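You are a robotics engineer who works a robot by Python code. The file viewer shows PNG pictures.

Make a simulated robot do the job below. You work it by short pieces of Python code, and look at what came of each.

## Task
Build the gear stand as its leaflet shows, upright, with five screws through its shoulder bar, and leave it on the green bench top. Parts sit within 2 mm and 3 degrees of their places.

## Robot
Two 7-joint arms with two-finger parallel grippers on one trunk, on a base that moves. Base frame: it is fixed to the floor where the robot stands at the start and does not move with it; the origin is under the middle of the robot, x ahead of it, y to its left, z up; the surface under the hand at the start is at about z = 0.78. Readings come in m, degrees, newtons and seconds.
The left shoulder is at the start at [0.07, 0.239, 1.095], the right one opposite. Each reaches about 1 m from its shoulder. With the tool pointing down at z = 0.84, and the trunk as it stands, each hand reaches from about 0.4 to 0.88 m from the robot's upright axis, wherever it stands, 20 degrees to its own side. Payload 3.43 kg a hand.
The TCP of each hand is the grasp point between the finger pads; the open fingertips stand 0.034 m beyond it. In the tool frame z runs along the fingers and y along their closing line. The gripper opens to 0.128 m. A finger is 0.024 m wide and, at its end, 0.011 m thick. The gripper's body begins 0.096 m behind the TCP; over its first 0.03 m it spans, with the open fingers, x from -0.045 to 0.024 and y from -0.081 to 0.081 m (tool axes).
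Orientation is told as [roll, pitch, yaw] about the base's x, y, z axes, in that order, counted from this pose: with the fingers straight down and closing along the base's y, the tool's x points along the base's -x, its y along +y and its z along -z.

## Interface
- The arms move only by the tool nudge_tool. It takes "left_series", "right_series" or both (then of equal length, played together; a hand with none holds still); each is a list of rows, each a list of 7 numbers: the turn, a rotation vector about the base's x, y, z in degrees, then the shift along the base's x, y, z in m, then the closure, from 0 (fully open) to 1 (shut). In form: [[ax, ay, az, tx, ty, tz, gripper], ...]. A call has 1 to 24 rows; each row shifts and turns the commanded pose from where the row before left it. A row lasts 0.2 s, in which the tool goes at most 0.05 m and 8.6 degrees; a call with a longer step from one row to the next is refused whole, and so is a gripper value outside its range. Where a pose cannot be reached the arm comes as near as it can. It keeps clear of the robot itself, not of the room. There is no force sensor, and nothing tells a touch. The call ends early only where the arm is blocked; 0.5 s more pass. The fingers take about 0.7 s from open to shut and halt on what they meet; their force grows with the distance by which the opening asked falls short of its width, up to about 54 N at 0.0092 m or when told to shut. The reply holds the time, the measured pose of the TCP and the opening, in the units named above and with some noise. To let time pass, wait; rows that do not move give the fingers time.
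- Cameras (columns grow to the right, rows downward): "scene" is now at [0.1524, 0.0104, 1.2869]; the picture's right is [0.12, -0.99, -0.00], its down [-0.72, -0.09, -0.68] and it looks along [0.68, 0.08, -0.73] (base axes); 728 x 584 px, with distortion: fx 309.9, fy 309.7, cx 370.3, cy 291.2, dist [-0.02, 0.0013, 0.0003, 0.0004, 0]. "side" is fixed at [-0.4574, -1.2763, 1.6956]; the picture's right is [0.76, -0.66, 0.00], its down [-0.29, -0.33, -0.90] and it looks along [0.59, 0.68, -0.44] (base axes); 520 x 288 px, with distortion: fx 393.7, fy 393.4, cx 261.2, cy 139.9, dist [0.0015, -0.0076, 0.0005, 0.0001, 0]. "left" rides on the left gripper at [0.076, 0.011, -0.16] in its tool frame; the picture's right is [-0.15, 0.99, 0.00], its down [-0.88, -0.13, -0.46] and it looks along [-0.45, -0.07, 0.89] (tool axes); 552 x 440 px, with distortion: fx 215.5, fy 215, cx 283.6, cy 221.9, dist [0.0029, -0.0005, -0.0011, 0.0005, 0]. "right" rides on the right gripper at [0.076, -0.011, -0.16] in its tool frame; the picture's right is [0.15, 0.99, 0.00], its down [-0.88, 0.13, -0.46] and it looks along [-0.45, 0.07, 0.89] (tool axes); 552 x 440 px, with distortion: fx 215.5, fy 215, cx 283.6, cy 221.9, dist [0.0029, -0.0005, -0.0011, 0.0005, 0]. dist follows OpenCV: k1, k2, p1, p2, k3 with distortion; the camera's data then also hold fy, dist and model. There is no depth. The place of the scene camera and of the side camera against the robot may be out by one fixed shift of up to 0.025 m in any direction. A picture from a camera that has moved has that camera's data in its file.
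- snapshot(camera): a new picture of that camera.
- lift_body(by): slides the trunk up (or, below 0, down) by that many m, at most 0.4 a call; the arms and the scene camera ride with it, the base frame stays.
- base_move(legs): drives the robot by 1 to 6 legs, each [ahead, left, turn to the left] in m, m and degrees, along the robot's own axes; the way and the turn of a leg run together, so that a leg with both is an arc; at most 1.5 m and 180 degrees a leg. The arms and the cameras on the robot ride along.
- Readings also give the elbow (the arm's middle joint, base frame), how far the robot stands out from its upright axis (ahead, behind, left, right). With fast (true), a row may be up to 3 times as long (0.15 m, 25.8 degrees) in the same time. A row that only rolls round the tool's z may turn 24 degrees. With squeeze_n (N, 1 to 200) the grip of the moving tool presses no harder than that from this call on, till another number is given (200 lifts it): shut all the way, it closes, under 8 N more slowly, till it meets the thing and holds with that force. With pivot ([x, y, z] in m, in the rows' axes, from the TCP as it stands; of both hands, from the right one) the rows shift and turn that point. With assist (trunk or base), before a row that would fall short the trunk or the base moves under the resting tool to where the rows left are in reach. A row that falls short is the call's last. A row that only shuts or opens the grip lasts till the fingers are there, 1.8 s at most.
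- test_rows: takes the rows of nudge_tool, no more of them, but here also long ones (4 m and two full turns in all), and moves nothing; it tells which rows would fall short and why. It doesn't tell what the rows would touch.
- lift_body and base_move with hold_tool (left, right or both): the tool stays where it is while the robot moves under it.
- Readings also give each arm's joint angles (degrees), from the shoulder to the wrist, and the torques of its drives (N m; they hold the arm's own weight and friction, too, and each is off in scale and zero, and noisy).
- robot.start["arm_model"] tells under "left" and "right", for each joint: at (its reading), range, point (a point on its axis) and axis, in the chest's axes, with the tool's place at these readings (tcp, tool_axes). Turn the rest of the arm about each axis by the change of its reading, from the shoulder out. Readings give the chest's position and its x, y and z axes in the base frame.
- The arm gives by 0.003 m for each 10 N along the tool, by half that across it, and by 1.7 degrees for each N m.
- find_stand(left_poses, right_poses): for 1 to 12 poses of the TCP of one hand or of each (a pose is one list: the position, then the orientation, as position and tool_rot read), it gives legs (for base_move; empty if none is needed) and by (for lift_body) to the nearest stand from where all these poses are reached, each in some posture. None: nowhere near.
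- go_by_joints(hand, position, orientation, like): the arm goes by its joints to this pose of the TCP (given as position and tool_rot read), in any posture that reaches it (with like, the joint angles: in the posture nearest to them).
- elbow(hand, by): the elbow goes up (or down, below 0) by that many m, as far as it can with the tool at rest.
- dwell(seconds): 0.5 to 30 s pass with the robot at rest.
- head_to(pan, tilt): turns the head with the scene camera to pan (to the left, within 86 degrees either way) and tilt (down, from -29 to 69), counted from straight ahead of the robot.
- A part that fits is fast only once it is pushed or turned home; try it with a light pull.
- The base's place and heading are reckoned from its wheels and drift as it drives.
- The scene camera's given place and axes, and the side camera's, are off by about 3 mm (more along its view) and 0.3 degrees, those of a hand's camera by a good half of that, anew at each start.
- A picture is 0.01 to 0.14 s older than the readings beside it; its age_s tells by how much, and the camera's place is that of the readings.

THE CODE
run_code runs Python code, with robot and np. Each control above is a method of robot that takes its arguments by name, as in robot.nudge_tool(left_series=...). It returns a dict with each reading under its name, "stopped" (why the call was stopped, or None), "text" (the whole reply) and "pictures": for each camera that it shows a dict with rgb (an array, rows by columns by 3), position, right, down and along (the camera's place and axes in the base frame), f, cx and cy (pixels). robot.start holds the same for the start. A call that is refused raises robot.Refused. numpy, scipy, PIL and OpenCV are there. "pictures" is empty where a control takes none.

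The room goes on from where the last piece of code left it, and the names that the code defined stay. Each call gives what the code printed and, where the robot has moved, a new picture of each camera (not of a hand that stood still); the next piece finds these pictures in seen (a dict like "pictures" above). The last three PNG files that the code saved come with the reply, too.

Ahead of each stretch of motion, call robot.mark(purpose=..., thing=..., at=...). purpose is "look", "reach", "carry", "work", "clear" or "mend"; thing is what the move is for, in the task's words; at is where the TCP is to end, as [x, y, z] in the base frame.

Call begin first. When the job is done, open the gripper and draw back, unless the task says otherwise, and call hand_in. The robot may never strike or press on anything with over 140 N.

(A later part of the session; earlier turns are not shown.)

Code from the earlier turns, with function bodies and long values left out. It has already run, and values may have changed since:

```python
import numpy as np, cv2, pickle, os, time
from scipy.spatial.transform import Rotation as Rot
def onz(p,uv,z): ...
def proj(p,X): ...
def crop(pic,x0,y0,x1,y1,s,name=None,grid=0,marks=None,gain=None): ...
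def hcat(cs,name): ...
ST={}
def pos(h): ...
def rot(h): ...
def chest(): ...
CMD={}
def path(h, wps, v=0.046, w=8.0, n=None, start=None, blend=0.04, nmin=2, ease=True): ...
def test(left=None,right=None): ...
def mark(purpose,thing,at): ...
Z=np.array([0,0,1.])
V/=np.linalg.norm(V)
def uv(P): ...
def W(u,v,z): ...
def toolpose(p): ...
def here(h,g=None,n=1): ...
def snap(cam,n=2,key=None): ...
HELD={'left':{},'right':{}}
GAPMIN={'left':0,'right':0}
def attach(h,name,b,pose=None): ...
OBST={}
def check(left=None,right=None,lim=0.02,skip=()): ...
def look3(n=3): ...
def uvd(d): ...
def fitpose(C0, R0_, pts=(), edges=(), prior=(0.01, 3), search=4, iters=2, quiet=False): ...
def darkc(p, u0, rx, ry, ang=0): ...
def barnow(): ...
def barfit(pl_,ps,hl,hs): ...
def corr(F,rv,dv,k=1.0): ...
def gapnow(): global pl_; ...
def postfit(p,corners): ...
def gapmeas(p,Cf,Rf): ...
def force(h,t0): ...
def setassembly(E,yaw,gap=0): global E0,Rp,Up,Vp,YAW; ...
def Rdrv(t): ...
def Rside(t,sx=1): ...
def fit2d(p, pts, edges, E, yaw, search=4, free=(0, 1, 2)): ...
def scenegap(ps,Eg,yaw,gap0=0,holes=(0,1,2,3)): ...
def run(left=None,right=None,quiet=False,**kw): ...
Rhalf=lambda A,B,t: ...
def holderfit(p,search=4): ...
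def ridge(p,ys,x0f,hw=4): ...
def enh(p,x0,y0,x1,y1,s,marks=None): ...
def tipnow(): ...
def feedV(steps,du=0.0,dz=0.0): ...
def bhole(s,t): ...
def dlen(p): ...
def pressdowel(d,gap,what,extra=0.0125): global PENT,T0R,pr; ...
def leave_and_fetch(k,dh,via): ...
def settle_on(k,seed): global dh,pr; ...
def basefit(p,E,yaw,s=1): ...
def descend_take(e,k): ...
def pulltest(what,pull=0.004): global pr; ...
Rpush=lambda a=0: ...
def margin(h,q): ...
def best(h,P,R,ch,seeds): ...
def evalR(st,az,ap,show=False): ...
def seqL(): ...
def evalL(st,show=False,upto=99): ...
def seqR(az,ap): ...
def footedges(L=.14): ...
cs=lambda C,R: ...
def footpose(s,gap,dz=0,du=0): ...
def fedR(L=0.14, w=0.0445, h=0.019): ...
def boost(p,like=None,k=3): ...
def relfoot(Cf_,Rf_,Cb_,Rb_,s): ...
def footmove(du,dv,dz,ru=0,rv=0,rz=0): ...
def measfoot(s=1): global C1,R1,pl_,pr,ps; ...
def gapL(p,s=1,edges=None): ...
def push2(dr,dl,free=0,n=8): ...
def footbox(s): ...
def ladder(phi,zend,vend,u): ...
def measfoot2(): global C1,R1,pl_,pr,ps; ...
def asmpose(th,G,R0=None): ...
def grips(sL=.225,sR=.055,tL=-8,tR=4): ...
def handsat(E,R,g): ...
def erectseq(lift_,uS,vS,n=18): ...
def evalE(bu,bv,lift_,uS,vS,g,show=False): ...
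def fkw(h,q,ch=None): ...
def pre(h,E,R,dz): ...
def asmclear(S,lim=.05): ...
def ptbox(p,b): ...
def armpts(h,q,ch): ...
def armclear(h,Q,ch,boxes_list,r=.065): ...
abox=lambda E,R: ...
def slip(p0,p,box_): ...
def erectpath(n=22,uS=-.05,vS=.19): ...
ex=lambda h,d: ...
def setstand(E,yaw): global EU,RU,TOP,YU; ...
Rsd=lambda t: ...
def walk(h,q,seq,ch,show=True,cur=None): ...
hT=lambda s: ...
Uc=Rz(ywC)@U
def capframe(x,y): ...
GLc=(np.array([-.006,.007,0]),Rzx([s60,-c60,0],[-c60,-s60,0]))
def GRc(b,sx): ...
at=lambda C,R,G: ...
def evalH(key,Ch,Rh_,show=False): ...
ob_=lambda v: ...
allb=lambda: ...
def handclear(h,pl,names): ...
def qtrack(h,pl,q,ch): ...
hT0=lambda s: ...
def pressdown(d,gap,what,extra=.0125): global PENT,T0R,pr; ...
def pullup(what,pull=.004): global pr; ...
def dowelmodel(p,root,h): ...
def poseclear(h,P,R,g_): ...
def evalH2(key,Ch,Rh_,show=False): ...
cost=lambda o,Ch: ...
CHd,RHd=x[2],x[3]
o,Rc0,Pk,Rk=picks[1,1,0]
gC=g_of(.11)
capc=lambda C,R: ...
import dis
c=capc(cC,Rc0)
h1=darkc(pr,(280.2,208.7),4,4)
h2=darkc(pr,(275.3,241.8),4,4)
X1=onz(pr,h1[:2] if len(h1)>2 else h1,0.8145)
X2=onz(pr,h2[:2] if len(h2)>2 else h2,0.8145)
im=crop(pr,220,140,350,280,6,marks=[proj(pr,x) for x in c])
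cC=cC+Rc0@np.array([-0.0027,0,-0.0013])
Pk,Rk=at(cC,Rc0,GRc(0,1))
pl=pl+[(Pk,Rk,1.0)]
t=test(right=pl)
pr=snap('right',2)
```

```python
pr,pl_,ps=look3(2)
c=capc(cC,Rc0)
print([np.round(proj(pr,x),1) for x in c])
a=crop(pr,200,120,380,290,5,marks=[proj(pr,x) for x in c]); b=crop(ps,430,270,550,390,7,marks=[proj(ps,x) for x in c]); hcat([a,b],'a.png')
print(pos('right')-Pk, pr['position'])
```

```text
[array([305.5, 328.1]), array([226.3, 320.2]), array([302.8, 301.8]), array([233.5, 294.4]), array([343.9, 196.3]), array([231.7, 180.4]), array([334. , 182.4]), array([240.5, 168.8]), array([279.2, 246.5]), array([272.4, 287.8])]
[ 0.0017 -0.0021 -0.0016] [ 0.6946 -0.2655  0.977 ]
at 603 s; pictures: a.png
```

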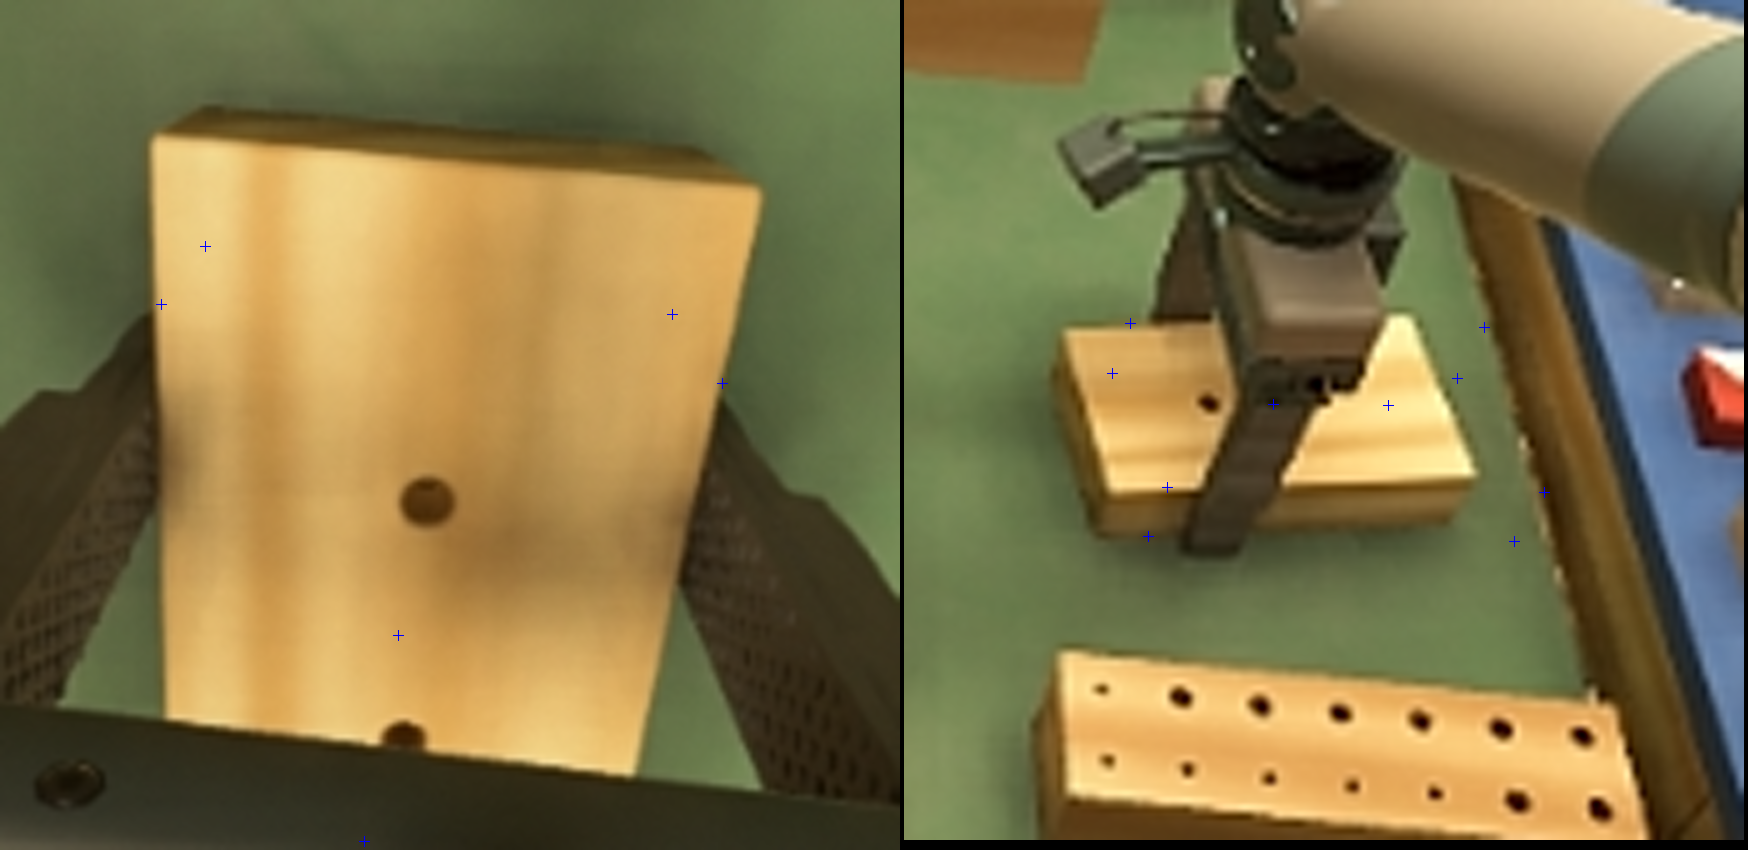

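```python
print(dis.Bytecode(fitpose).dis()[:0])
# local points
def L(i): return Rc0.T@(capc(cC,Rc0)[i]-cC)
print([np.round(L(i),4) for i in range(10)])
h1=darkc(pr,(285.4,220.3),6,5); print(h1)
hs=darkc(ps,(430+(1210-904)/7,270+403/7),2,2); print(hs)
def px_r(x,y): return (200+x/5-0.4,120+y/5-0.4)
def px_s(x,y): return (430+(x-904)/7-0.43,270+y/7-0.43)
pts=[(pr,L(8),h1),(pr,L(5),px_r(153,135)),(pr,L(4),px_r(762,187)),(pr,L(7),px_r(205,107)),(pr,L(6),px_r(703,147)),
     (ps,L(8),hs),(ps,L(4),px_s(1063,328)),(ps,L(5),px_s(1107,491)),(ps,L(0),px_s(1410,316)),(ps,L(1),px_s(1475,475))]
try:
    o=fitpose(cC+0.025*Uc,Rc0,pts=pts,prior=(0.05,15)); print(o)
except Exception as e:
    print('err',e)
    pts2=[(a,c_,b) for a,b,c_ in pts]
    o=fitpose(cC+0.025*Uc,Rc0,pts=pts2,prior=(0.05,15)); print(o)
```

```text
[array([-0.08  , -0.019 , -0.0445]), array([-0.08  , -0.019 ,  0.0445]), array([-0.08  ,  0.019 , -0.0445]), array([-0.08  ,  0.019 ,  0.0445]), array([ 0.08  , -0.019 , -0.0445]), array([ 0.08  , -0.019 ,  0.0445]), array([ 0.08  ,  0.019 , -0.0445]), array([0.08  , 0.019 , 0.0445]), array([ 0.025, -0.019, -0.   ]), array([-0.025, -0.019,  0.   ])]
[284.9635 220.0032]
[473.9635 327.5079]
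fit shift(body) mm [ 2.6  0.8 -3.2] turn(body) deg [-0.66 -3.82  0.06] pts [[0.2, -0.7], [0.1, 0.1], [-0.2, 0.0], [-0.3, -0.3], [0.1, 0.2], [-0.7, -0.6], [0.0, -0.2], [0.4, 0.2], [0.1, -0.5], [0.6, 0.2]] edges []
(array([ 0.7295, -0.3653,  0.7947]), array([[-0.2587,  0.0115, -0.9659],
       [ 0.966 ,  0.0016, -0.2587],
       [-0.0014, -0.9999, -0.0115]]))
at 603 s; pictures: none, as the robot has not moved
```

```python
Cf,Rf=o
Pt,Rt=pos('right'),rot('right')
GR=(Rf.T@(Pt-Cf),Rf.T@Rt); print(GR)
OBST.pop('cap',None)
HELD['right']={}
attach('right','cap',(Cf,Rf,np.array([0.08,0.019,0.0445])),pose=(Pt,Rt)); GAPMIN['right']=0.089
print(HELD)
PrH,RrH=at(CHd,RHd,GRc(0,1))
def capfrom(P,R,G): 
    Rc=R@G[1].T; return P-Rc@G[0],Rc
CH,RH=capfrom(PrH,RrH,GR)
GL=(np.array([-0.034,0.007,0.0]),GLc[1])
PlH,RlH=at(CH,RH,GL)
print(uv(PrH),uv(PlH),uv(CH))
print('old left',uv(at(CHd,RHd,GLc)[0]))
Pl0=PlH-0.07*RlH[:,2]
Rv=Rhalf(Rk,RrH,0.5)
wr=[(Pk+0.12*Z,Rk,1.0),(W(-0.41,0.26,1.25),Rv,1.0),(PrH,RrH,1.0)]
plr=path('right',wr)
print(len(plr))
wl=[(Pl0,RlH,gC)]
pll=path('left',wl); print(len(pll))
print(uv(CMD['left'][0]),uvd(CMD['left'][1][:,2]),uv(Pl0),uvd(RlH[:,2]),uvd(RlH[:,0]))
check(right=plr,lim=0.08)
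check(left=pll,lim=0.08)
```

```text
(array([ 0.0281, -0.0187, -0.0001]), array([[ 0.9977, -0.0679,  0.0066],
       [-0.0059,  0.0116,  0.9999],
       [-0.068 , -0.9976,  0.0112]]))
{'left': {}, 'right': {'cap': (array([-0.0282,  0.002 ,  0.0185]), array([[ 0.9977, -0.0059, -0.068 ],
       [-0.0679,  0.0116, -0.9976],
       [ 0.0066,  0.9999,  0.0112]]), array([0.08  , 0.019 , 0.0445]))}}
[-0.0326  0.243   1.5531] [0.0032 0.2608 1.4991] [-0.0095  0.2517  1.5301]
old left [0.0053 0.2569 1.4969]
22
12
[0.0498 0.1637 1.4659] [-0.9018  0.146  -0.4067] [0.0478 0.2793 1.4484] [-0.6367 -0.2643  0.7244] [-0.756   0.0284 -0.654 ]
rows 22 near: r.cap/bench 5@0, r.tip+1/bench 10@0, r.tip-1/bench 10@0, r.cap/post 28@17, r.cap/td2 40@17, l.tip+1/r.cap 43@19, l.fin+1/r.cap 45@20, r.cap/td1 47@18, r.fin+1/bench 49@0, r.fin-1/bench 49@0, l.tip-1/r.cap 52@19, r.cap/blue 53@0, r.tip-1/shoulder 54@12, l.tip-1/r.tip-1 57@19, l.tip+1/r.tip-1 57@19, r.cap/shoulder 58@12, l.fin-1/r.cap 60@20, l.fin+1/r.tip-1 65@20, l.fin-1/r.tip-1 65@20, r.tip-1/post 69@16, r.cam/shoulder 70@4, l.tip+1/r.fin-1 73@20, l.tip-1/r.fin-1 73@20, r.fin-1/holder 79@0, r.fin-1/shoulder 79@13
rows 12 near: l.cam/shoulder 76@6
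at 603 s; pictures: none, as the robot has not moved
```

```python
ch=chest()
qR=np.array(ST['right_joint angles']); qL=np.array(ST['left_joint angles'])
wr=[(Pk+0.12*Z,Rk,1.0),(W(-0.42,0.27,1.22),Rhalf(Rk,RrH,0.35),1.0),(W(-0.27,0.255,1.50),Rhalf(Rk,RrH,0.75),1.0),(PrH,RrH,1.0)]
plr=path('right',wr,blend=0.08); N=len(plr); print(N)
pll=path('left',wl,n=N)
check(left=pll,right=plr,lim=0.08)
o_=qtrack('right',plr,qR,ch); print(type(o_),len(o_))
QR=o_[0] if isinstance(o_,tuple) else o_
print(np.round(QR[::2]).astype(int), o_[1] if isinstance(o_,tuple) else '')
o_=qtrack('left',pll,qL,ch); QL=o_[0]
print(np.round(QL[::2]).astype(int), o_[1])
print(allb().keys())
armclear('right',QR,ch,[allb()]*len(QR)); armclear('left',QL,ch,[allb()]*len(QL))
print(robot.start['arm_model']['left'])
```

```text
24
rows 24 near: r.cap/bench 5@0, l.tip+1/r.cap 8@22, r.tip+1/bench 10@0, r.tip-1/bench 10@0, l.tip-1/r.cap 10@23, l.fin+1/r.cap 29@23, l.fin-1/r.cap 29@23, r.fin+1/bench 49@0, r.fin-1/bench 49@0, r.cap/blue 52@2, r.cap/td2 59@20, r.cap/post 67@19, l.tip+1/r.tip+1 72@23, r.cam/shoulder 72@5, r.cap/shoulder 74@11, l.cam/shoulder 76@12, r.fin-1/holder 79@2, l.tip-1/r.tip-1 79@23, r.body/holder 80@0
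<class 'tuple'> 2
[[  64   14  -99   33   89  -61  106]
 [  69   19 -100   45   88  -64  113]
 [  76   26  -98   59   90  -68  117]
 [  80   34  -93   67   97  -71  115]
 [  83   40  -87   70  106  -74  111]
 [  85   43  -81   70  115  -76  109]
 [  87   44  -75   71  123  -76  111]
 [  88   43  -70   73  130  -73  114]
 [  88   41  -65   74  136  -68  117]
 [  87   37  -62   77  139  -58  120]
 [  85   30  -59   81  140  -46  120]
 [  82   22  -58   81  139  -35  118]
 [  80   17  -56   80  139  -31  116]] 0.00013150254002232452
[[ 123   59 -113   98  -18   51  117]
 [ 119   58 -110   95  -14   52  112]
 [ 113   58 -106   92   -8   53  104]
 [ 107   57 -102   89   -1   55   97]
 [ 101   56  -98   85    5   59   91]
 [  96   54  -94   81   10   63   85]
 [  91   51  -91   77   15   67   81]
 [  87   48  -89   72   19   72   77]
 [  83   44  -86   66   23   78   74]
 [  81   40  -83   60   26   84   73]
 [  78   35  -81   53   29   90   73]
 [  77   29  -79   44   32   97   73]
 [  76   26  -78   40   34  100   74]] 0.0001394328101226443
dict_keys(['blue', 'holder', 'leaf', 'post', 'shoulder', 'basebar', 'footL', 'footR'])
right [('shoulder', 102, 2)]
left [('shoulder', 30, 24)]
{'at': [90.86, 21.48, -64.41, 77.95, 84.88, -115.37, 55.52], 'range': [[-66.0, 170.0], [-23.0, 147.0], [-147.0, 147.0], [2.0, 144.0], [-164.0, 164.0], [-115.0, 115.0], [-172.0, 172.0]], 'point': [[0.065, 0.1643, 0.0005], [0.065, 0.2405, 0.0004], [0.1846, 0.2875, 0.0027], [0.4741, 0.37, 0.0224], [0.5564, 0.3072, 0.0666], [0.6729, 0.1369, 0.1658], [0.6733, 0.1369, 0.1108]], 'axis': [[0.0, -1.0, 0.0009], [-0.0195, 0.0009, 0.9998], [-0.9304, -0.3662, -0.0178], [0.1757, -0.4027, -0.8983], [-0.5089, 0.744, -0.4331], [-0.8236, -0.5671, -0.0063], [-0.0081, 0.0007, 1.0]], 'slides': [False, False, False, False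, False, False, False], 'tcp': [0.6748, 0.1368, -0.0702], 'tool_axes': [[-1.0, -0.0012, -0.0081], [-0.0012, 1.0, -0.0007], [0.0081, -0.0007, -1.0]]}
at 603 s; pictures: none, as the robot has not moved
```

```python
def planH(d,back=0.085):
    Pr_=PrH+d; Pl_=PlH+d
    Pr0=Pr_-back*RH[:,1]
    wr=[(Pk+0.12*Z,Rk,1.0),(W(-0.42,0.27,1.22),Rhalf(Rk,RrH,0.35),1.0),(W(-0.30,0.25,1.47)+0.5*d,Rhalf(Rk,RrH,0.75),1.0),(Pr0,RrH,1.0)]
    plr=path('right',wr,blend=0.08); N=len(plr)
    pll=path('left',[(Pl_,RlH,0.0)],n=N)
    QR,e1=qtrack('right',plr+[(Pr_,RrH,1.0)],qR,ch); QL,e2=qtrack('left',pll,qL,ch)
    print(N,'R',np.round(QR[-2]),np.round(QR[-1]),round(e1,4),'L',np.round(QL[-1]),round(e2,4))
    armclear('right',QR,ch,[allb()]*len(QR)); armclear('left',QL,ch,[allb()]*len(QL))
    return pll,plr,Pl_,Pr_,Pr0,QL,QR
for d in [0*Z,0.03*Z,0.05*Z,0.04*Z-0.04*V,0.04*Z-0.08*V]:
    print(uvd(d)); o_=planH(d)
```

```text
[0. 0. 0.]
22 R [ 77.  26. -54.  86. 144. -35. 114.] [ 81.  18. -58.  80. 142. -31. 114.] 0.0002 L [ 78.  29. -76.  54.  33.  88.  71.] 0.0001
right [('shoulder', 102, 2)]
left [('shoulder', 40, 22)]
[0.   0.   0.03]
22 R [ 80.  26. -55.  85. 144. -35. 116.] [ 84.  17. -58.  79. 142. -31. 117.] 0.0002 L [ 80.  29. -75.  55.  33.  86.  72.] 0.0001
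right [('shoulder', 102, 2)]
left [('shoulder', 61, 22)]
[0.   0.   0.05]
22 R [ 82.  26. -55.  84. 144. -35. 118.] [ 86.  17. -58.  78. 141. -31. 119.] 0.0002 L [ 82.  30. -75.  56.  34.  84.  73.] 0.0001
right [('shoulder', 102, 2)]
left [('shoulder', 75, 22)]
[ 0.   -0.04  0.04]
22 R [ 81.  30. -56.  94. 142. -29. 122.] [ 86.  21. -61.  88. 139. -24. 123.] 0.0002 L [ 79.  36. -75.  69.  35.  79.  68.] 0.0001
right [('shoulder', 102, 2)]
left [('shoulder', 67, 22), ('post', 115, 22)]
[ 0.   -0.08  0.04]
22 R [ 82.  33. -59. 102. 140. -23. 126.] [ 88.  24. -64.  97. 137. -18. 129.] 0.0002 L [ 78.  40. -75.  81.  36.  74.  64.] 0.0001
right [('shoulder', 102, 2)]
left [('shoulder', 64, 22), ('post', 103, 22)]
at 603 s; pictures: none, as the robot has not moved
```

```python
dH=0.04*Z
pll,plr,PlH2,PrH2,Pr0,QL,QR=planH(dH)
check(left=pll,right=plr,lim=0.06)
t=test(left=pll,right=plr)
```

```text
22 R [ 81.  26. -55.  84. 144. -35. 117.] [ 85.  17. -58.  78. 141. -31. 118.] 0.0002 L [ 81.  30. -75.  56.  34.  85.  72.] 0.0001
right [('shoulder', 102, 2)]
left [('shoulder', 68, 22)]
rows 22 near: r.cap/bench 5@0, r.tip+1/bench 10@0, r.tip-1/bench 10@0, l.tip+1/r.cap 46@21, l.tip-1/r.cap 46@21, l.tip+1/r.tip+1 48@21, r.fin+1/bench 49@0, r.fin-1/bench 49@0, l.tip-1/r.tip-1 52@21, r.cap/blue 52@2
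every row is in reach
at 603 s; pictures: scene, side
```

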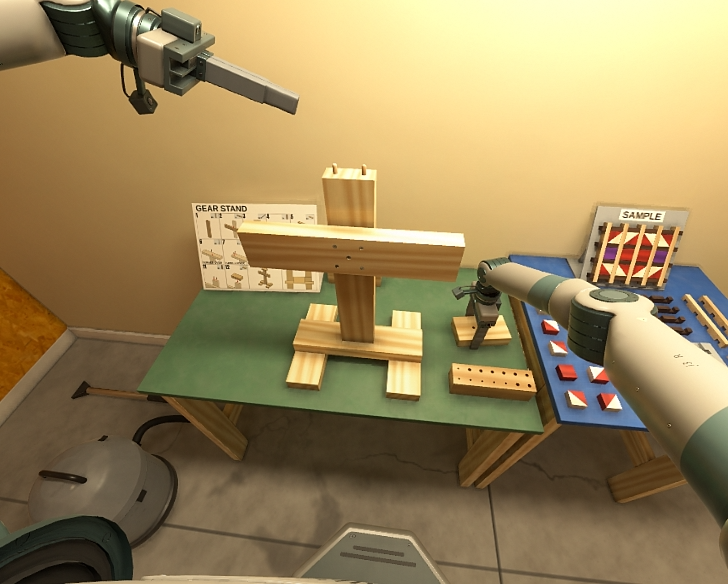

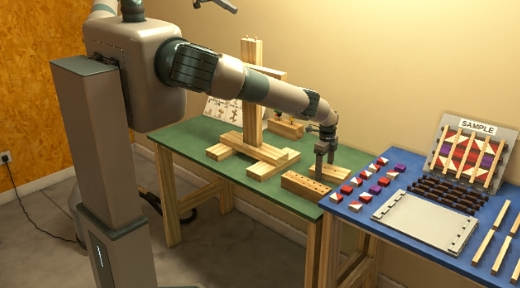

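```python
mark('carry','cap',PrH2)
r=run(left=pll[:14],right=plr[:14])
print(uv(ST['left_elbow']),uv(ST['right_elbow']))
print(np.round(QL[14]),np.round(QR[14]))
```

```text
left [0.6226 0.061  1.5119] [165.9, -65.7, 104.9] gap 0.0841 err mm [ 1.9 -1.8 -2.2] deg [-0.   0.   0.1] q [88.2, 46.2, -84.0, 75.3, 21.3, 67.7, 78.2]
right [ 0.6938 -0.2946  1.3922] [16.5, 60.5, -70.0] gap 0.0898 err mm [ 1.7 -1.3 -1.3] deg [-0.1  0.2 -0.2] q [88.5, 44.8, -69.8, 75.2, 134.4, -71.2, 114.2]
t 607.5 chest [-0.0304, -0.1828, 1.4037] base [-0.036, -0.1864, 5.9]
[ 0.3692 -0.0581  1.396 ] [-0.6749 -0.0638  1.4049]
[ 89.  46. -85.  74.  22.  68.  78.] [ 87.  44. -68.  73. 133. -73. 114.]
at 607 s; pictures: scene, right, left, side
```

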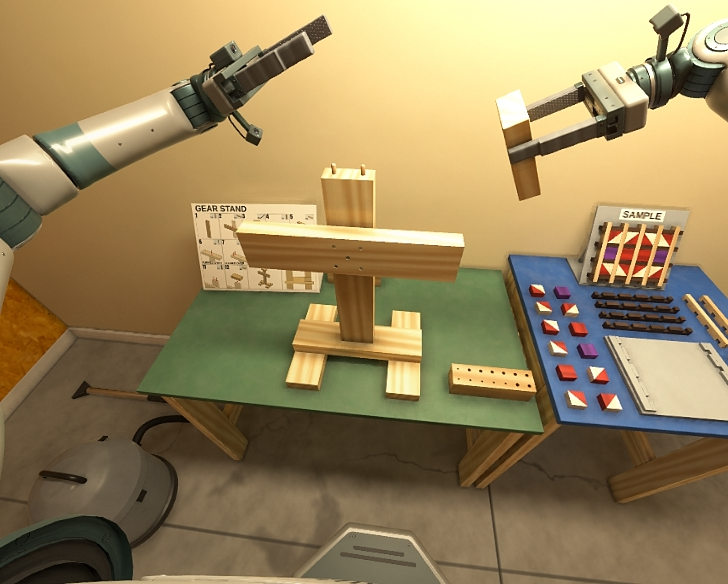

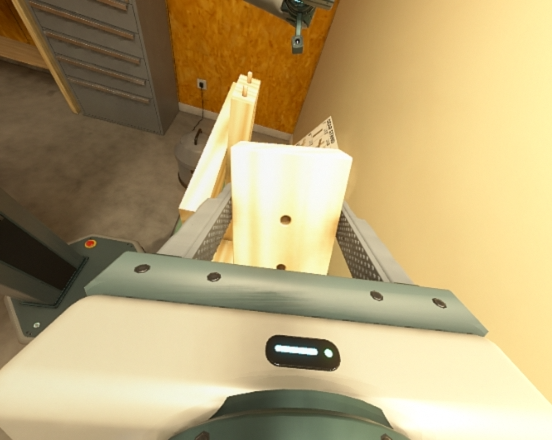

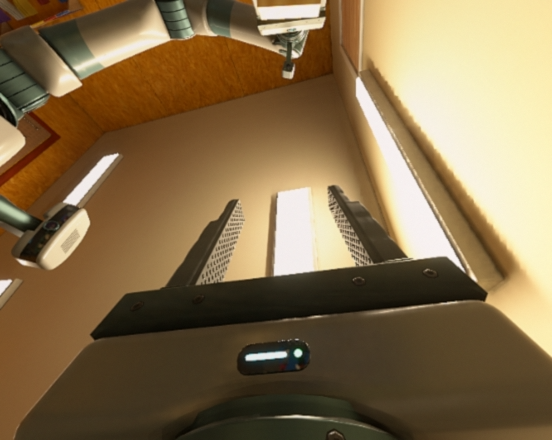

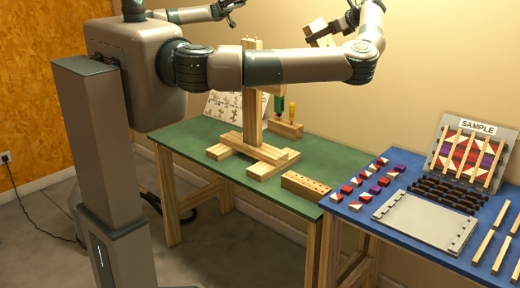

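```python
r=run(left=pll[14:],right=plr[14:])
print(uv(ST['left_elbow']),uv(ST['right_elbow']))
pr,pl_,ps=look3(2)
Cn,Rn=capfrom(pos('right'),rot('right'),GR)
c=capc(Cn,Rn)
hcat([crop(pl_,150,0,450,300,3,marks=[proj(pl_,x) for x in c]),crop(pr,150,0,450,300,3,marks=[proj(pr,x) for x in c])],'a.png')
```

```text
left [0.6579 0.0518 1.5371] [163.1, -40.5, 98.8] gap 0.126 err mm [ 2.4  1.  -2. ] deg [-0.3 -0.2 -0.1] q [81.0, 30.2, -74.6, 57.3, 33.8, 84.4, 71.9]
right [ 0.6441 -0.0717  1.5755] [143.9, 75.2, 53.8] gap 0.0898 err mm [ 1.6 -1.7 -0.3] deg [-0.1  0.3 -0.2] q [80.4, 25.4, -51.7, 85.9, 138.2, -35.6, 122.0]
t 610.3 chest [-0.0316, -0.1843, 1.401] base [-0.036, -0.1864, 5.9]
[0.2723 0.0052 1.3501] [-0.5555  0.0056  1.3563]
at 610 s; pictures: scene, right, left, side, a.png
```

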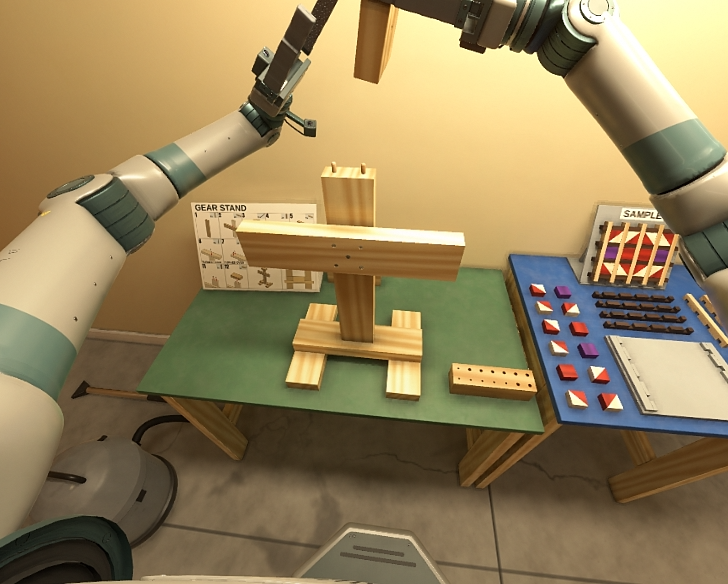

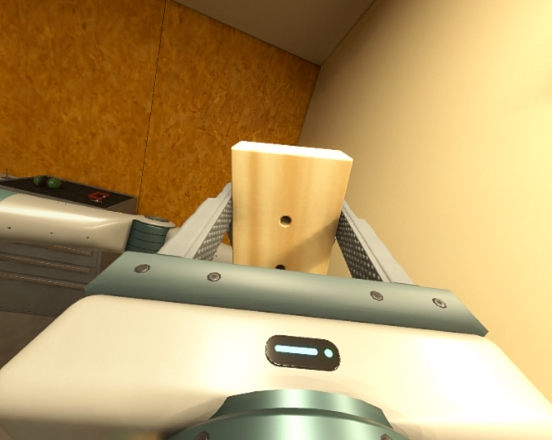

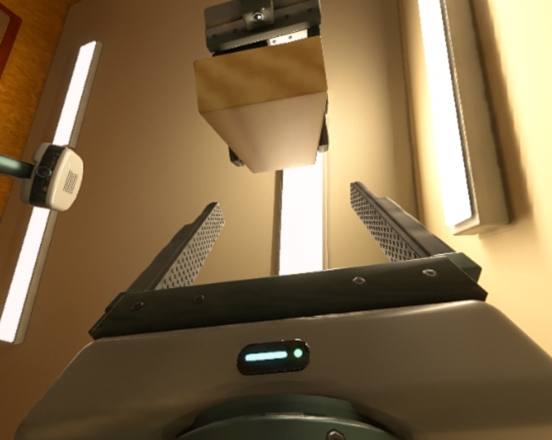

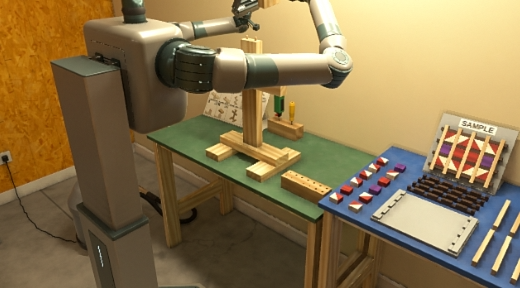

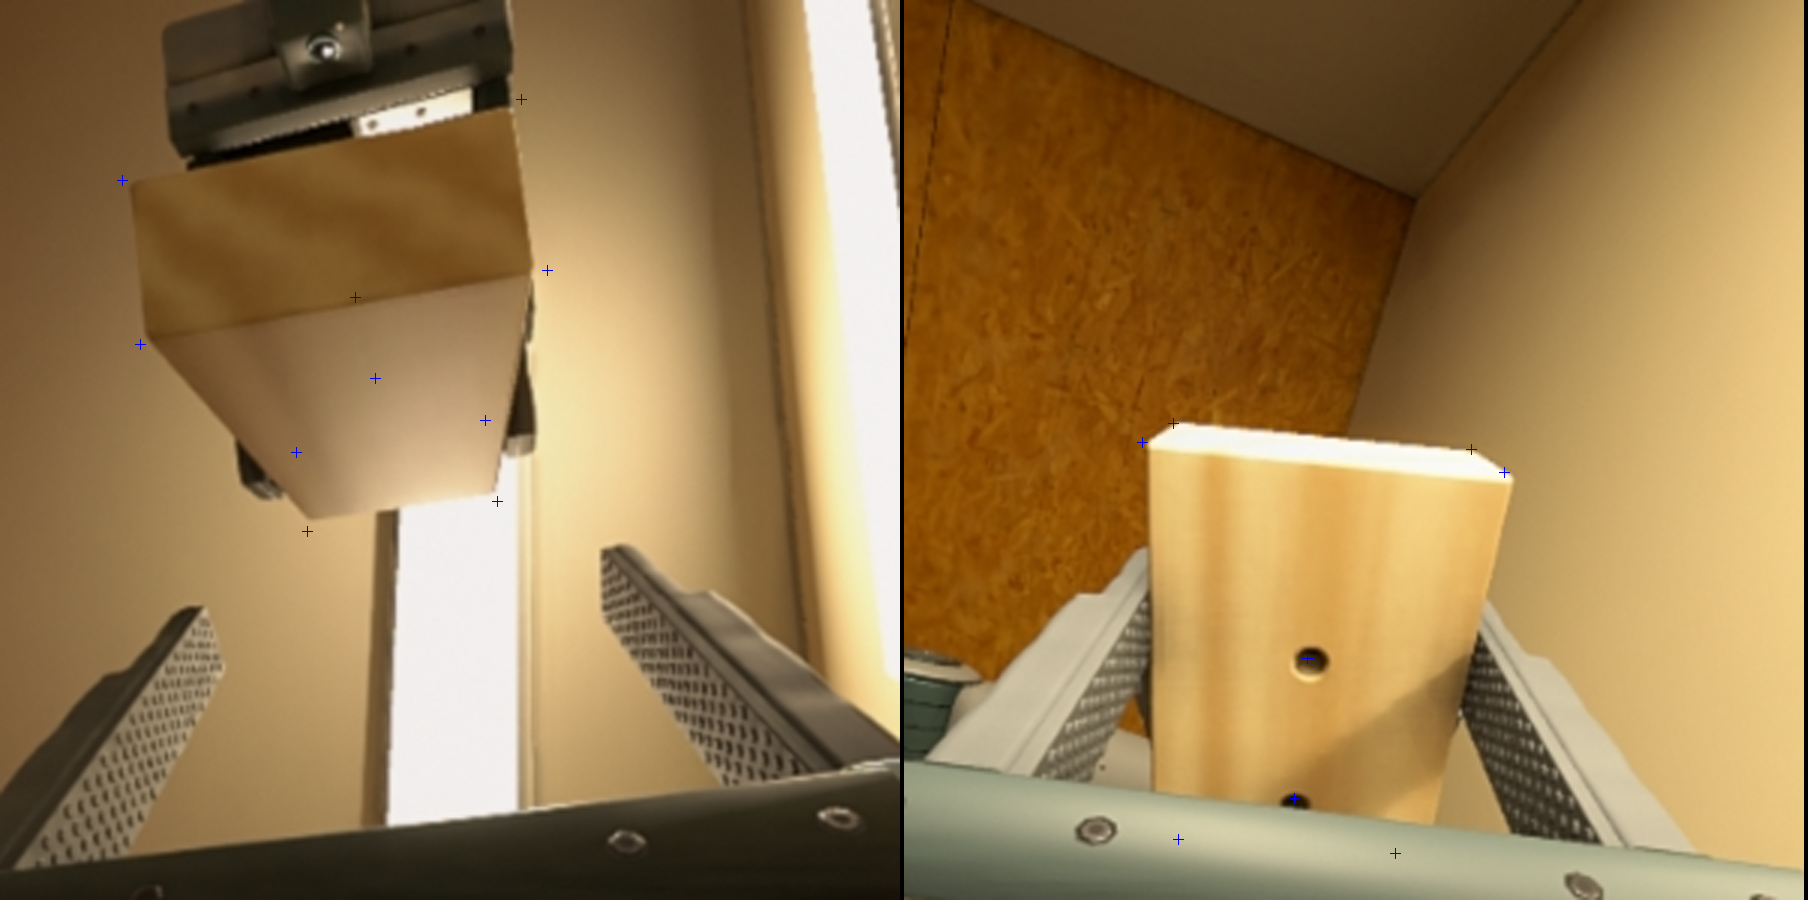

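```python
LC=[Rc0.T@(x-cC) for x in capc(cC,Rc0)]
print([np.round(proj(pl_,x),1) for x in c])
def pxl(x,y): return (150+x/3-1/3,y/3-1/3)
# which index is which
obs={}
for (x,y) in [(131,185),(513,108),(148,340),(533,270),(310,519),(496,491)]:
    u_=np.array(pxl(x,y)); i=int(np.argmin([np.linalg.norm(proj(pl_,k)-u_) for k in c[:8]])); obs[i]=u_
print(obs)
o1=fitpose(Cn,Rn,pts=[(pl_,LC[i],u_) for i,u_ in obs.items()],prior=(0.02,5))
ed=[(pl_,LC[a],LC[b]) for a,b in [(0,1),(0,2),(1,3),(2,3),(2,6),(3,7),(6,7)]]
o2=fitpose(o1[0],o1[1],edges=ed,prior=(0.02,5),search=2.5)
print(np.round(Rn.T@(o2[0]-Cn)*1000,1),np.round(Rot.from_matrix(Rn.T@o2[1]).as_rotvec(degrees=True),2))
c2=capc(*o2)
hcat([crop(pl_,180,20,350,190,6,marks=[proj(pl_,x) for x in c2[:8]])],'a.png')
```

```text
[array([323.4,  32.6]), array([190.2,  59.7]), array([332. ,  89.5]), array([196.5, 114.3]), array([311.5, 139.8]), array([248.5, 150.3]), array([315.4, 166.7]), array([251.8, 176.6]), array([274.8, 125.7]), array([268.1,  98.6])]
{1: array([193.3333,  61.3333]), 0: array([320.6667,  35.6667]), 3: array([199., 113.]), 2: array([327.3333,  89.6667]), 7: array([253.    , 172.6667]), 6: array([315.    , 163.3333])}
fit shift(body) mm [ 7.1 -6.1  0.1] turn(body) deg [ 0.73  0.81 -0.76] pts [[0.1, -0.5], [-0.7, -0.5], [0.1, 0.2], [0.0, 0.5], [0.0, 0.0], [-0.0, 0.1]] edges []
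fit shift(body) mm [-0.7  0.5  0.3] turn(body) deg [-0.06 -0.09 -0.03] pts [] edges [(13, 0.18), (14, -0.05), (14, 0.08), (12, -0.27), (11, 0.0), (13, -0.23), (14, -0.08)]
[ 6.4 -5.5  0.4] [ 0.67  0.72 -0.79]
at 610 s; pictures: a.png
```

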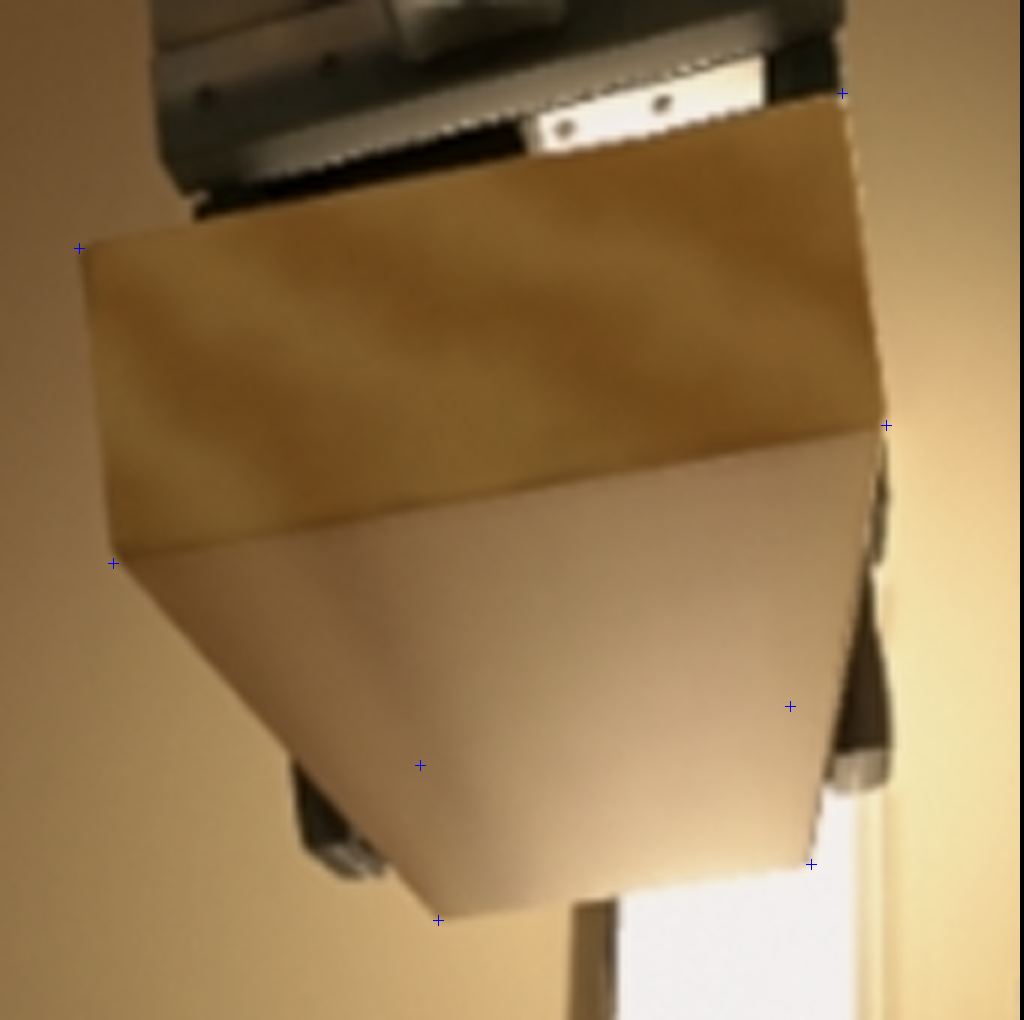

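```python
def tips(h,gap):
    P,R=pos(h),rot(h); out=[]
    for sy in (1,-1):
        for sx in (1,-1):
            for t in (0,0.011):
                out.append(P+R@np.array([sx*0.012,sy*(gap/2+t),0.034]))
    return out
tr=tips('right',0.0898); tl=tips('left',0.126)
a=crop(ps,260,0,420,120,7,marks=[proj(ps,x) for x in list(c[:8])+tl])
b=crop(pl_,190,110,380,230,6,marks=[proj(pl_,x) for x in tr+tl])
hcat([a,b],'a.png')
print([np.round(proj(ps,x),1) for x in c[:8]]); print([np.round(proj(ps,x),1) for x in c2[:8]])
```

```text
[array([387.6,  54.4]), array([374.1,  81.7]), array([365.1,  47.8]), array([349.4,  74.4]), array([413.2, -95.7]), array([397.7, -78.6]), array([ 382.4, -104.6]), array([362.5, -88.7])]
[array([390.5,  51.5]), array([377.9,  78.3]), array([367.7,  44.6]), array([352.8,  70.6]), array([ 419.6, -101.5]), array([406. , -86.4]), array([ 388.4, -111.1]), array([370.2, -97.3])]
at 610 s; pictures: none, as the robot has not moved
```

View a.png

```text
The path a.png is not an absolute path, it should start with `/`. Maybe you meant /a.png?
```

```python
a=crop(ps,260,0,420,120,6,marks=[proj(ps,x) for x in list(c[:4])+tl])
b=crop(pl_,190,110,380,230,6,marks=[proj(pl_,x) for x in tr+tl])
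hcat([a],'a.png'); hcat([b],'b.png')
```

```text
at 610 s; pictures: a.png, b.png
```

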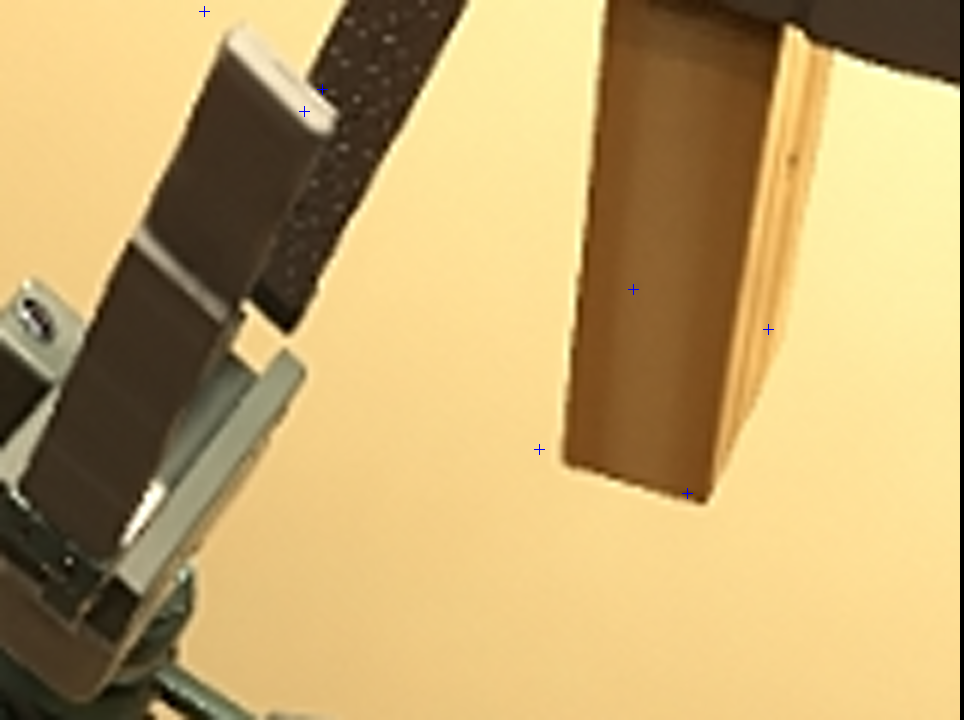

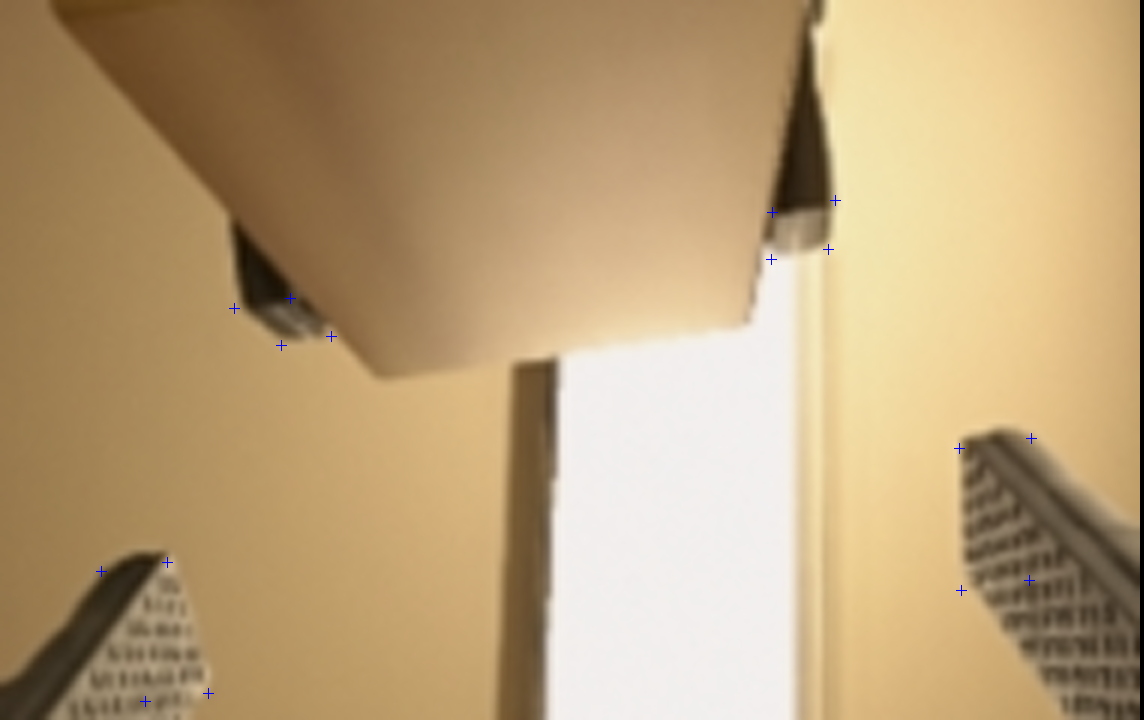

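```python
from scipy.optimize import least_squares
pr,pl_,ps=look3(3)
print(toolpose(pr)[0]-pos('right'),toolpose(pl_)[0]-pos('left'))
def pxr(x,y): return np.array((150+(x-904)/3-1/3,y/3-1/3))
h1=darkc(pr,(285.4,220.3),6,5)
obsR={5:pxr(1150,446),4:pxr(1513,480),7:pxr(1177,423),6:pxr(1472,452),8:np.array([285.3,220.8])}
obsL={1:(180+80/6-.42,20+246/6-.42),0:(180+842/6-.42,20+92/6-.42),3:(180+113/6-.42,20+560/6-.42),2:(180+886/6-.42,20+425/6-.42),7:(180+440/6-.42,20+920/6-.42),6:(180+811/6-.42,20+864/6-.42)}
def model(x):
    C=Cn+Rn@x[:3]; R=Rn@Rot.from_rotvec(x[3:6]).as_matrix()
    s=np.array([(0.08+x[6])/0.08,(0.019+x[7])/0.019,(0.0445+x[8])/0.0445])
    pts=[C+R@(l*s) for l in LC[:8]]+[C+R@(l*np.array([1,s[1],1])) for l in LC[8:]]
    return C,R,pts
def res(x,w):
    C,R,p=model(x)
    r=[proj(pr,p[i])-u_ for i,u_ in obsR.items()]+[proj(pl_,p[i])-np.array(u_) for i,u_ in obsL.items()]
    return np.r_[np.concatenate(r),x[6:]*w]
for w in (1e5,10):
    s=least_squares(res,np.zeros(9),args=(w,),x_scale=0.001)
    print(np.round(s.x[:3]*1000,1),np.round(np.degrees(s.x[3:6]),2),np.round(s.x[6:]*2000,1)); print(np.round(s.fun[:-3].reshape(-1,2),1).tolist())
```

```text
[ 0.0006 -0.0008 -0.0004] [ 0.0007 -0.0013  0.0003]
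[ 0.6 -2.1 -0.3] [ 1.27  1.01 -1.36] [-0. -0. -0.]
[[-1.2, -1.5], [0.9, -0.8], [-1.0, -1.2], [2.0, -0.8], [-0.0, -0.5], [-3.2, -1.3], [2.6, -1.8], [-2.9, 1.5], [2.4, 1.0], [-0.3, 0.4], [1.2, 0.8]]
[ 1.2 -3.2 -0.3] [ 1.08  0.93 -1.13] [-2.8 -0.8 -2.3]
[[0.1, -0.2], [-0.9, 0.1], [0.0, 0.1], [0.8, 0.3], [-0.1, -0.9], [-0.1, -0.5], [0.2, -0.2], [-0.0, 0.2], [-0.0, 0.3], [0.2, -0.6], [0.2, -0.2]]
at 610 s; pictures: none, as the robot has not moved
```

```python
Cn2,Rn2,_=model(s.x)
Ptl,Rtl=toolpose(pl_); Ptr,Rtr=toolpose(pr)
GR=(Rn2.T@(Ptr-Cn2),Rn2.T@Rtr)
Cd,Rd=capfrom(Ptl,Rtl,GL)
dR=Rd@Rn2.T
Pc,Rcm=CMD['right']
PrN=Cd+dR@(Ptr-Cn2)+(Pc-Ptr); RrN=dR@Rcm
print(np.round(uvd(PrN-Pc)*1000,1),np.round(Rot.from_matrix(dR).as_rotvec(degrees=True),2),np.round(uvd(PrN-PrH2)*1000,1))
HELD['right']={}; attach('right','cap',(Cn2,Rn2,np.array([0.08,0.019,0.0445])),pose=(Ptr,Rtr))
pl=path('right',[(PrN,RrN,1.0)],v=0.035)
check(right=pl,lim=0.04); t=test(right=pl)
if t['text'].startswith('every'):
    mark('carry','cap',PrN)
    r=run(right=pl)
    pr,pl_,ps=look3(3)
    Cn,Rn=capfrom(*toolpose(pr),GR); c=capc(Cn,Rn)
    Ptl,Rtl=toolpose(pl_); print(Rn.T@(Ptl-Cn),np.round(Rot.from_matrix(GL[1].T@Rn.T@Rtl).as_rotvec(degrees=True),2))
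    hcat([crop(pl_,130,100,450,320,4,marks=[proj(pl_,x) for x in c[:8]])],'a.png')
```

```text
[88.  10.3 15.7] [-0.88 -1.12 -1.33] [ 5.3  1.1 -1.7]
rows 5 near: l.tip+1/r.tip+1 10@3, l.tip-1/r.tip-1 15@4, l.tip+1/r.fin+1 18@4, l.fin+1/r.cap 18@4, l.tip+1/r.cap 19@4, l.tip-1/r.cap 19@1, l.fin-1/r.cap 20@2, l.tip-1/r.fin-1 22@4
every row is in reach
left [0.6578 0.0521 1.537 ] [163.1, -40.5, 98.8] gap 0.126 err mm [ 2.3  1.3 -2.1] deg [-0.3 -0.2 -0.1] q [81.0, 30.2, -74.6, 57.3, 33.8, 84.4, 71.9]
right [0.6454 0.0172 1.5915] [138.8, 75.1, 47.8] gap 0.0898 err mm [ 2.9 -1.4  0. ] deg [0.  0.3 0.1] q [84.9, 16.2, -55.9, 79.8, 133.3, -30.8, 123.8]
t 611.8 chest [-0.0315, -0.1838, 1.401] base [-0.036, -0.1864, 5.9]
[-0.0347  0.005   0.0009] [ 0.11 -0.25 -0.1 ]
at 612 s; pictures: scene, right, side, a.png
```

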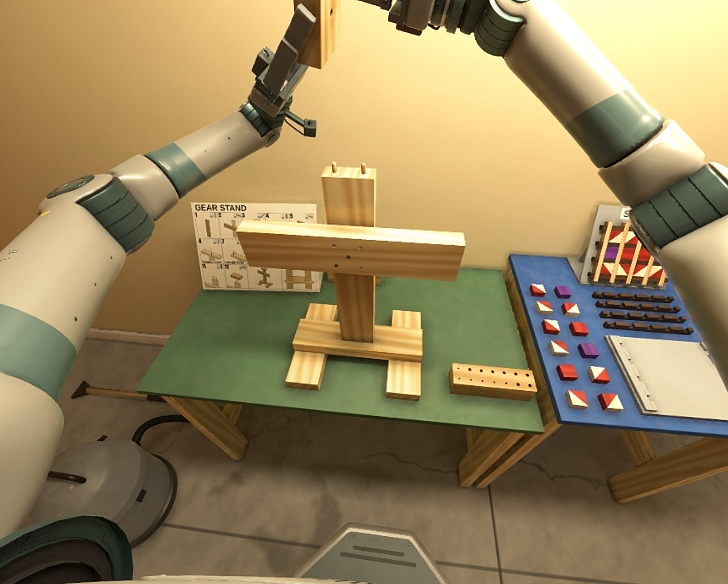

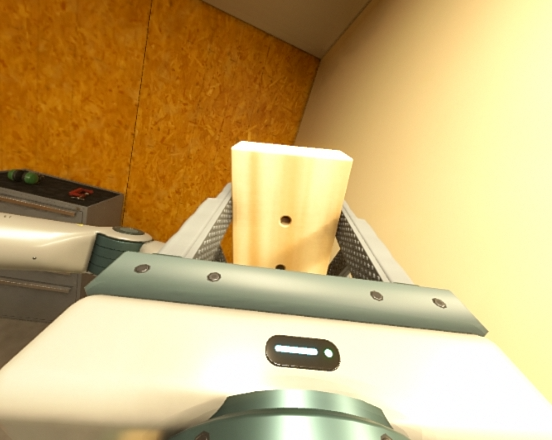

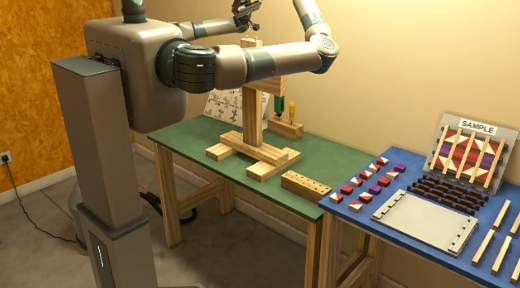

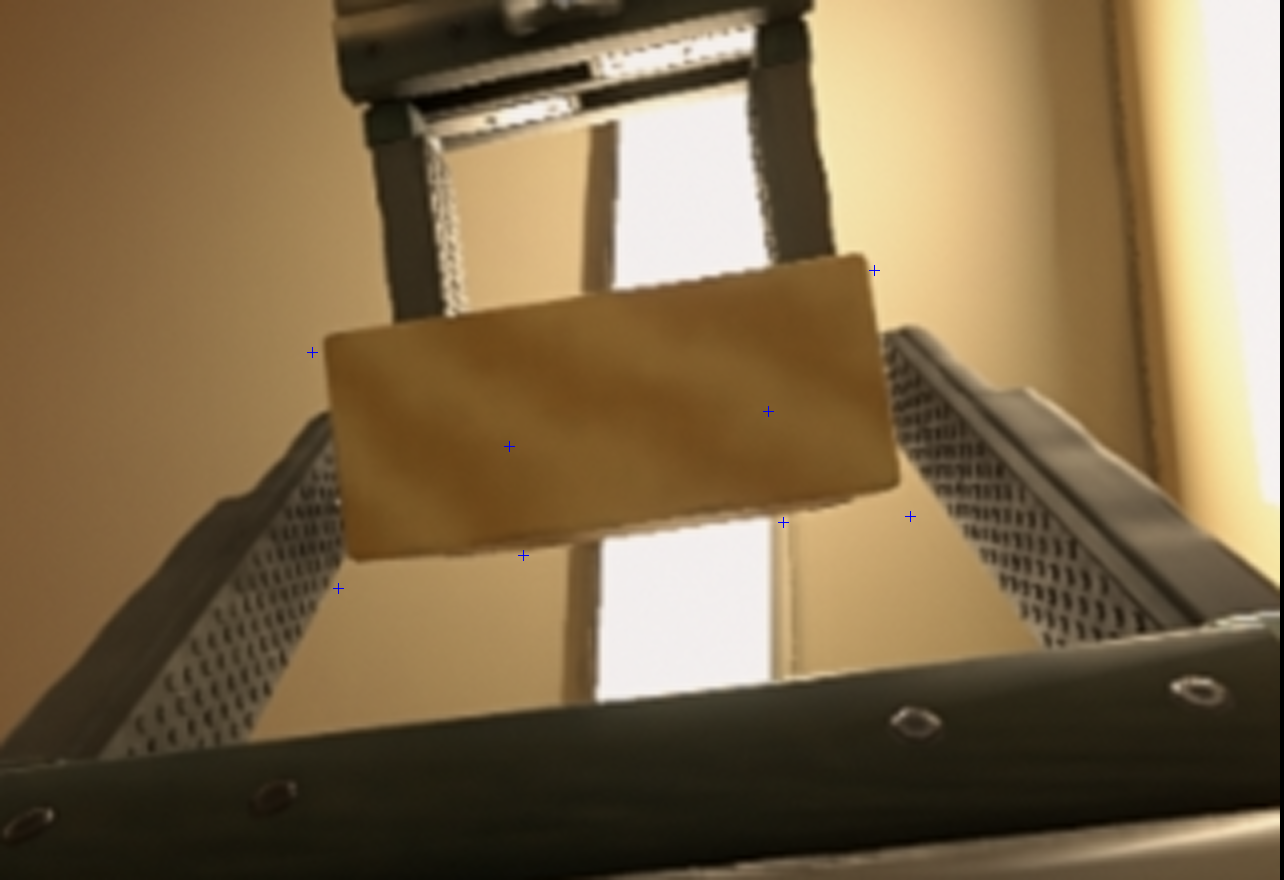

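```python
mark('reach','cap',CMD['left'][0])
r=run(left=here('left',1.0))
pr,pl_,ps=look3(3)
hcat([crop(pl_,130,100,450,320,3),crop(pr,150,100,420,320,3)],'a.png')
```

```text
left [0.6582 0.0507 1.5352] [163.3, -40.5, 98.8] gap 0.0886 err mm [ 2.7 -0.1 -3.9] deg [-0.3 -0.   0. ] q [80.8, 30.3, -74.5, 57.5, 33.9, 84.2, 71.8]
right [0.6454 0.0191 1.5901] [138.4, 75.2, 47.5] gap 0.0897 err mm [ 2.9  0.5 -1.4] deg [-0.1  0.3  0.1] q [84.8, 16.1, -55.8, 79.8, 133.3, -30.8, 123.7]
t 613.2 chest [-0.0304, -0.182, 1.4011] base [-0.036, -0.1864, 5.9]
at 613 s; pictures: scene, left, side, a.png
```

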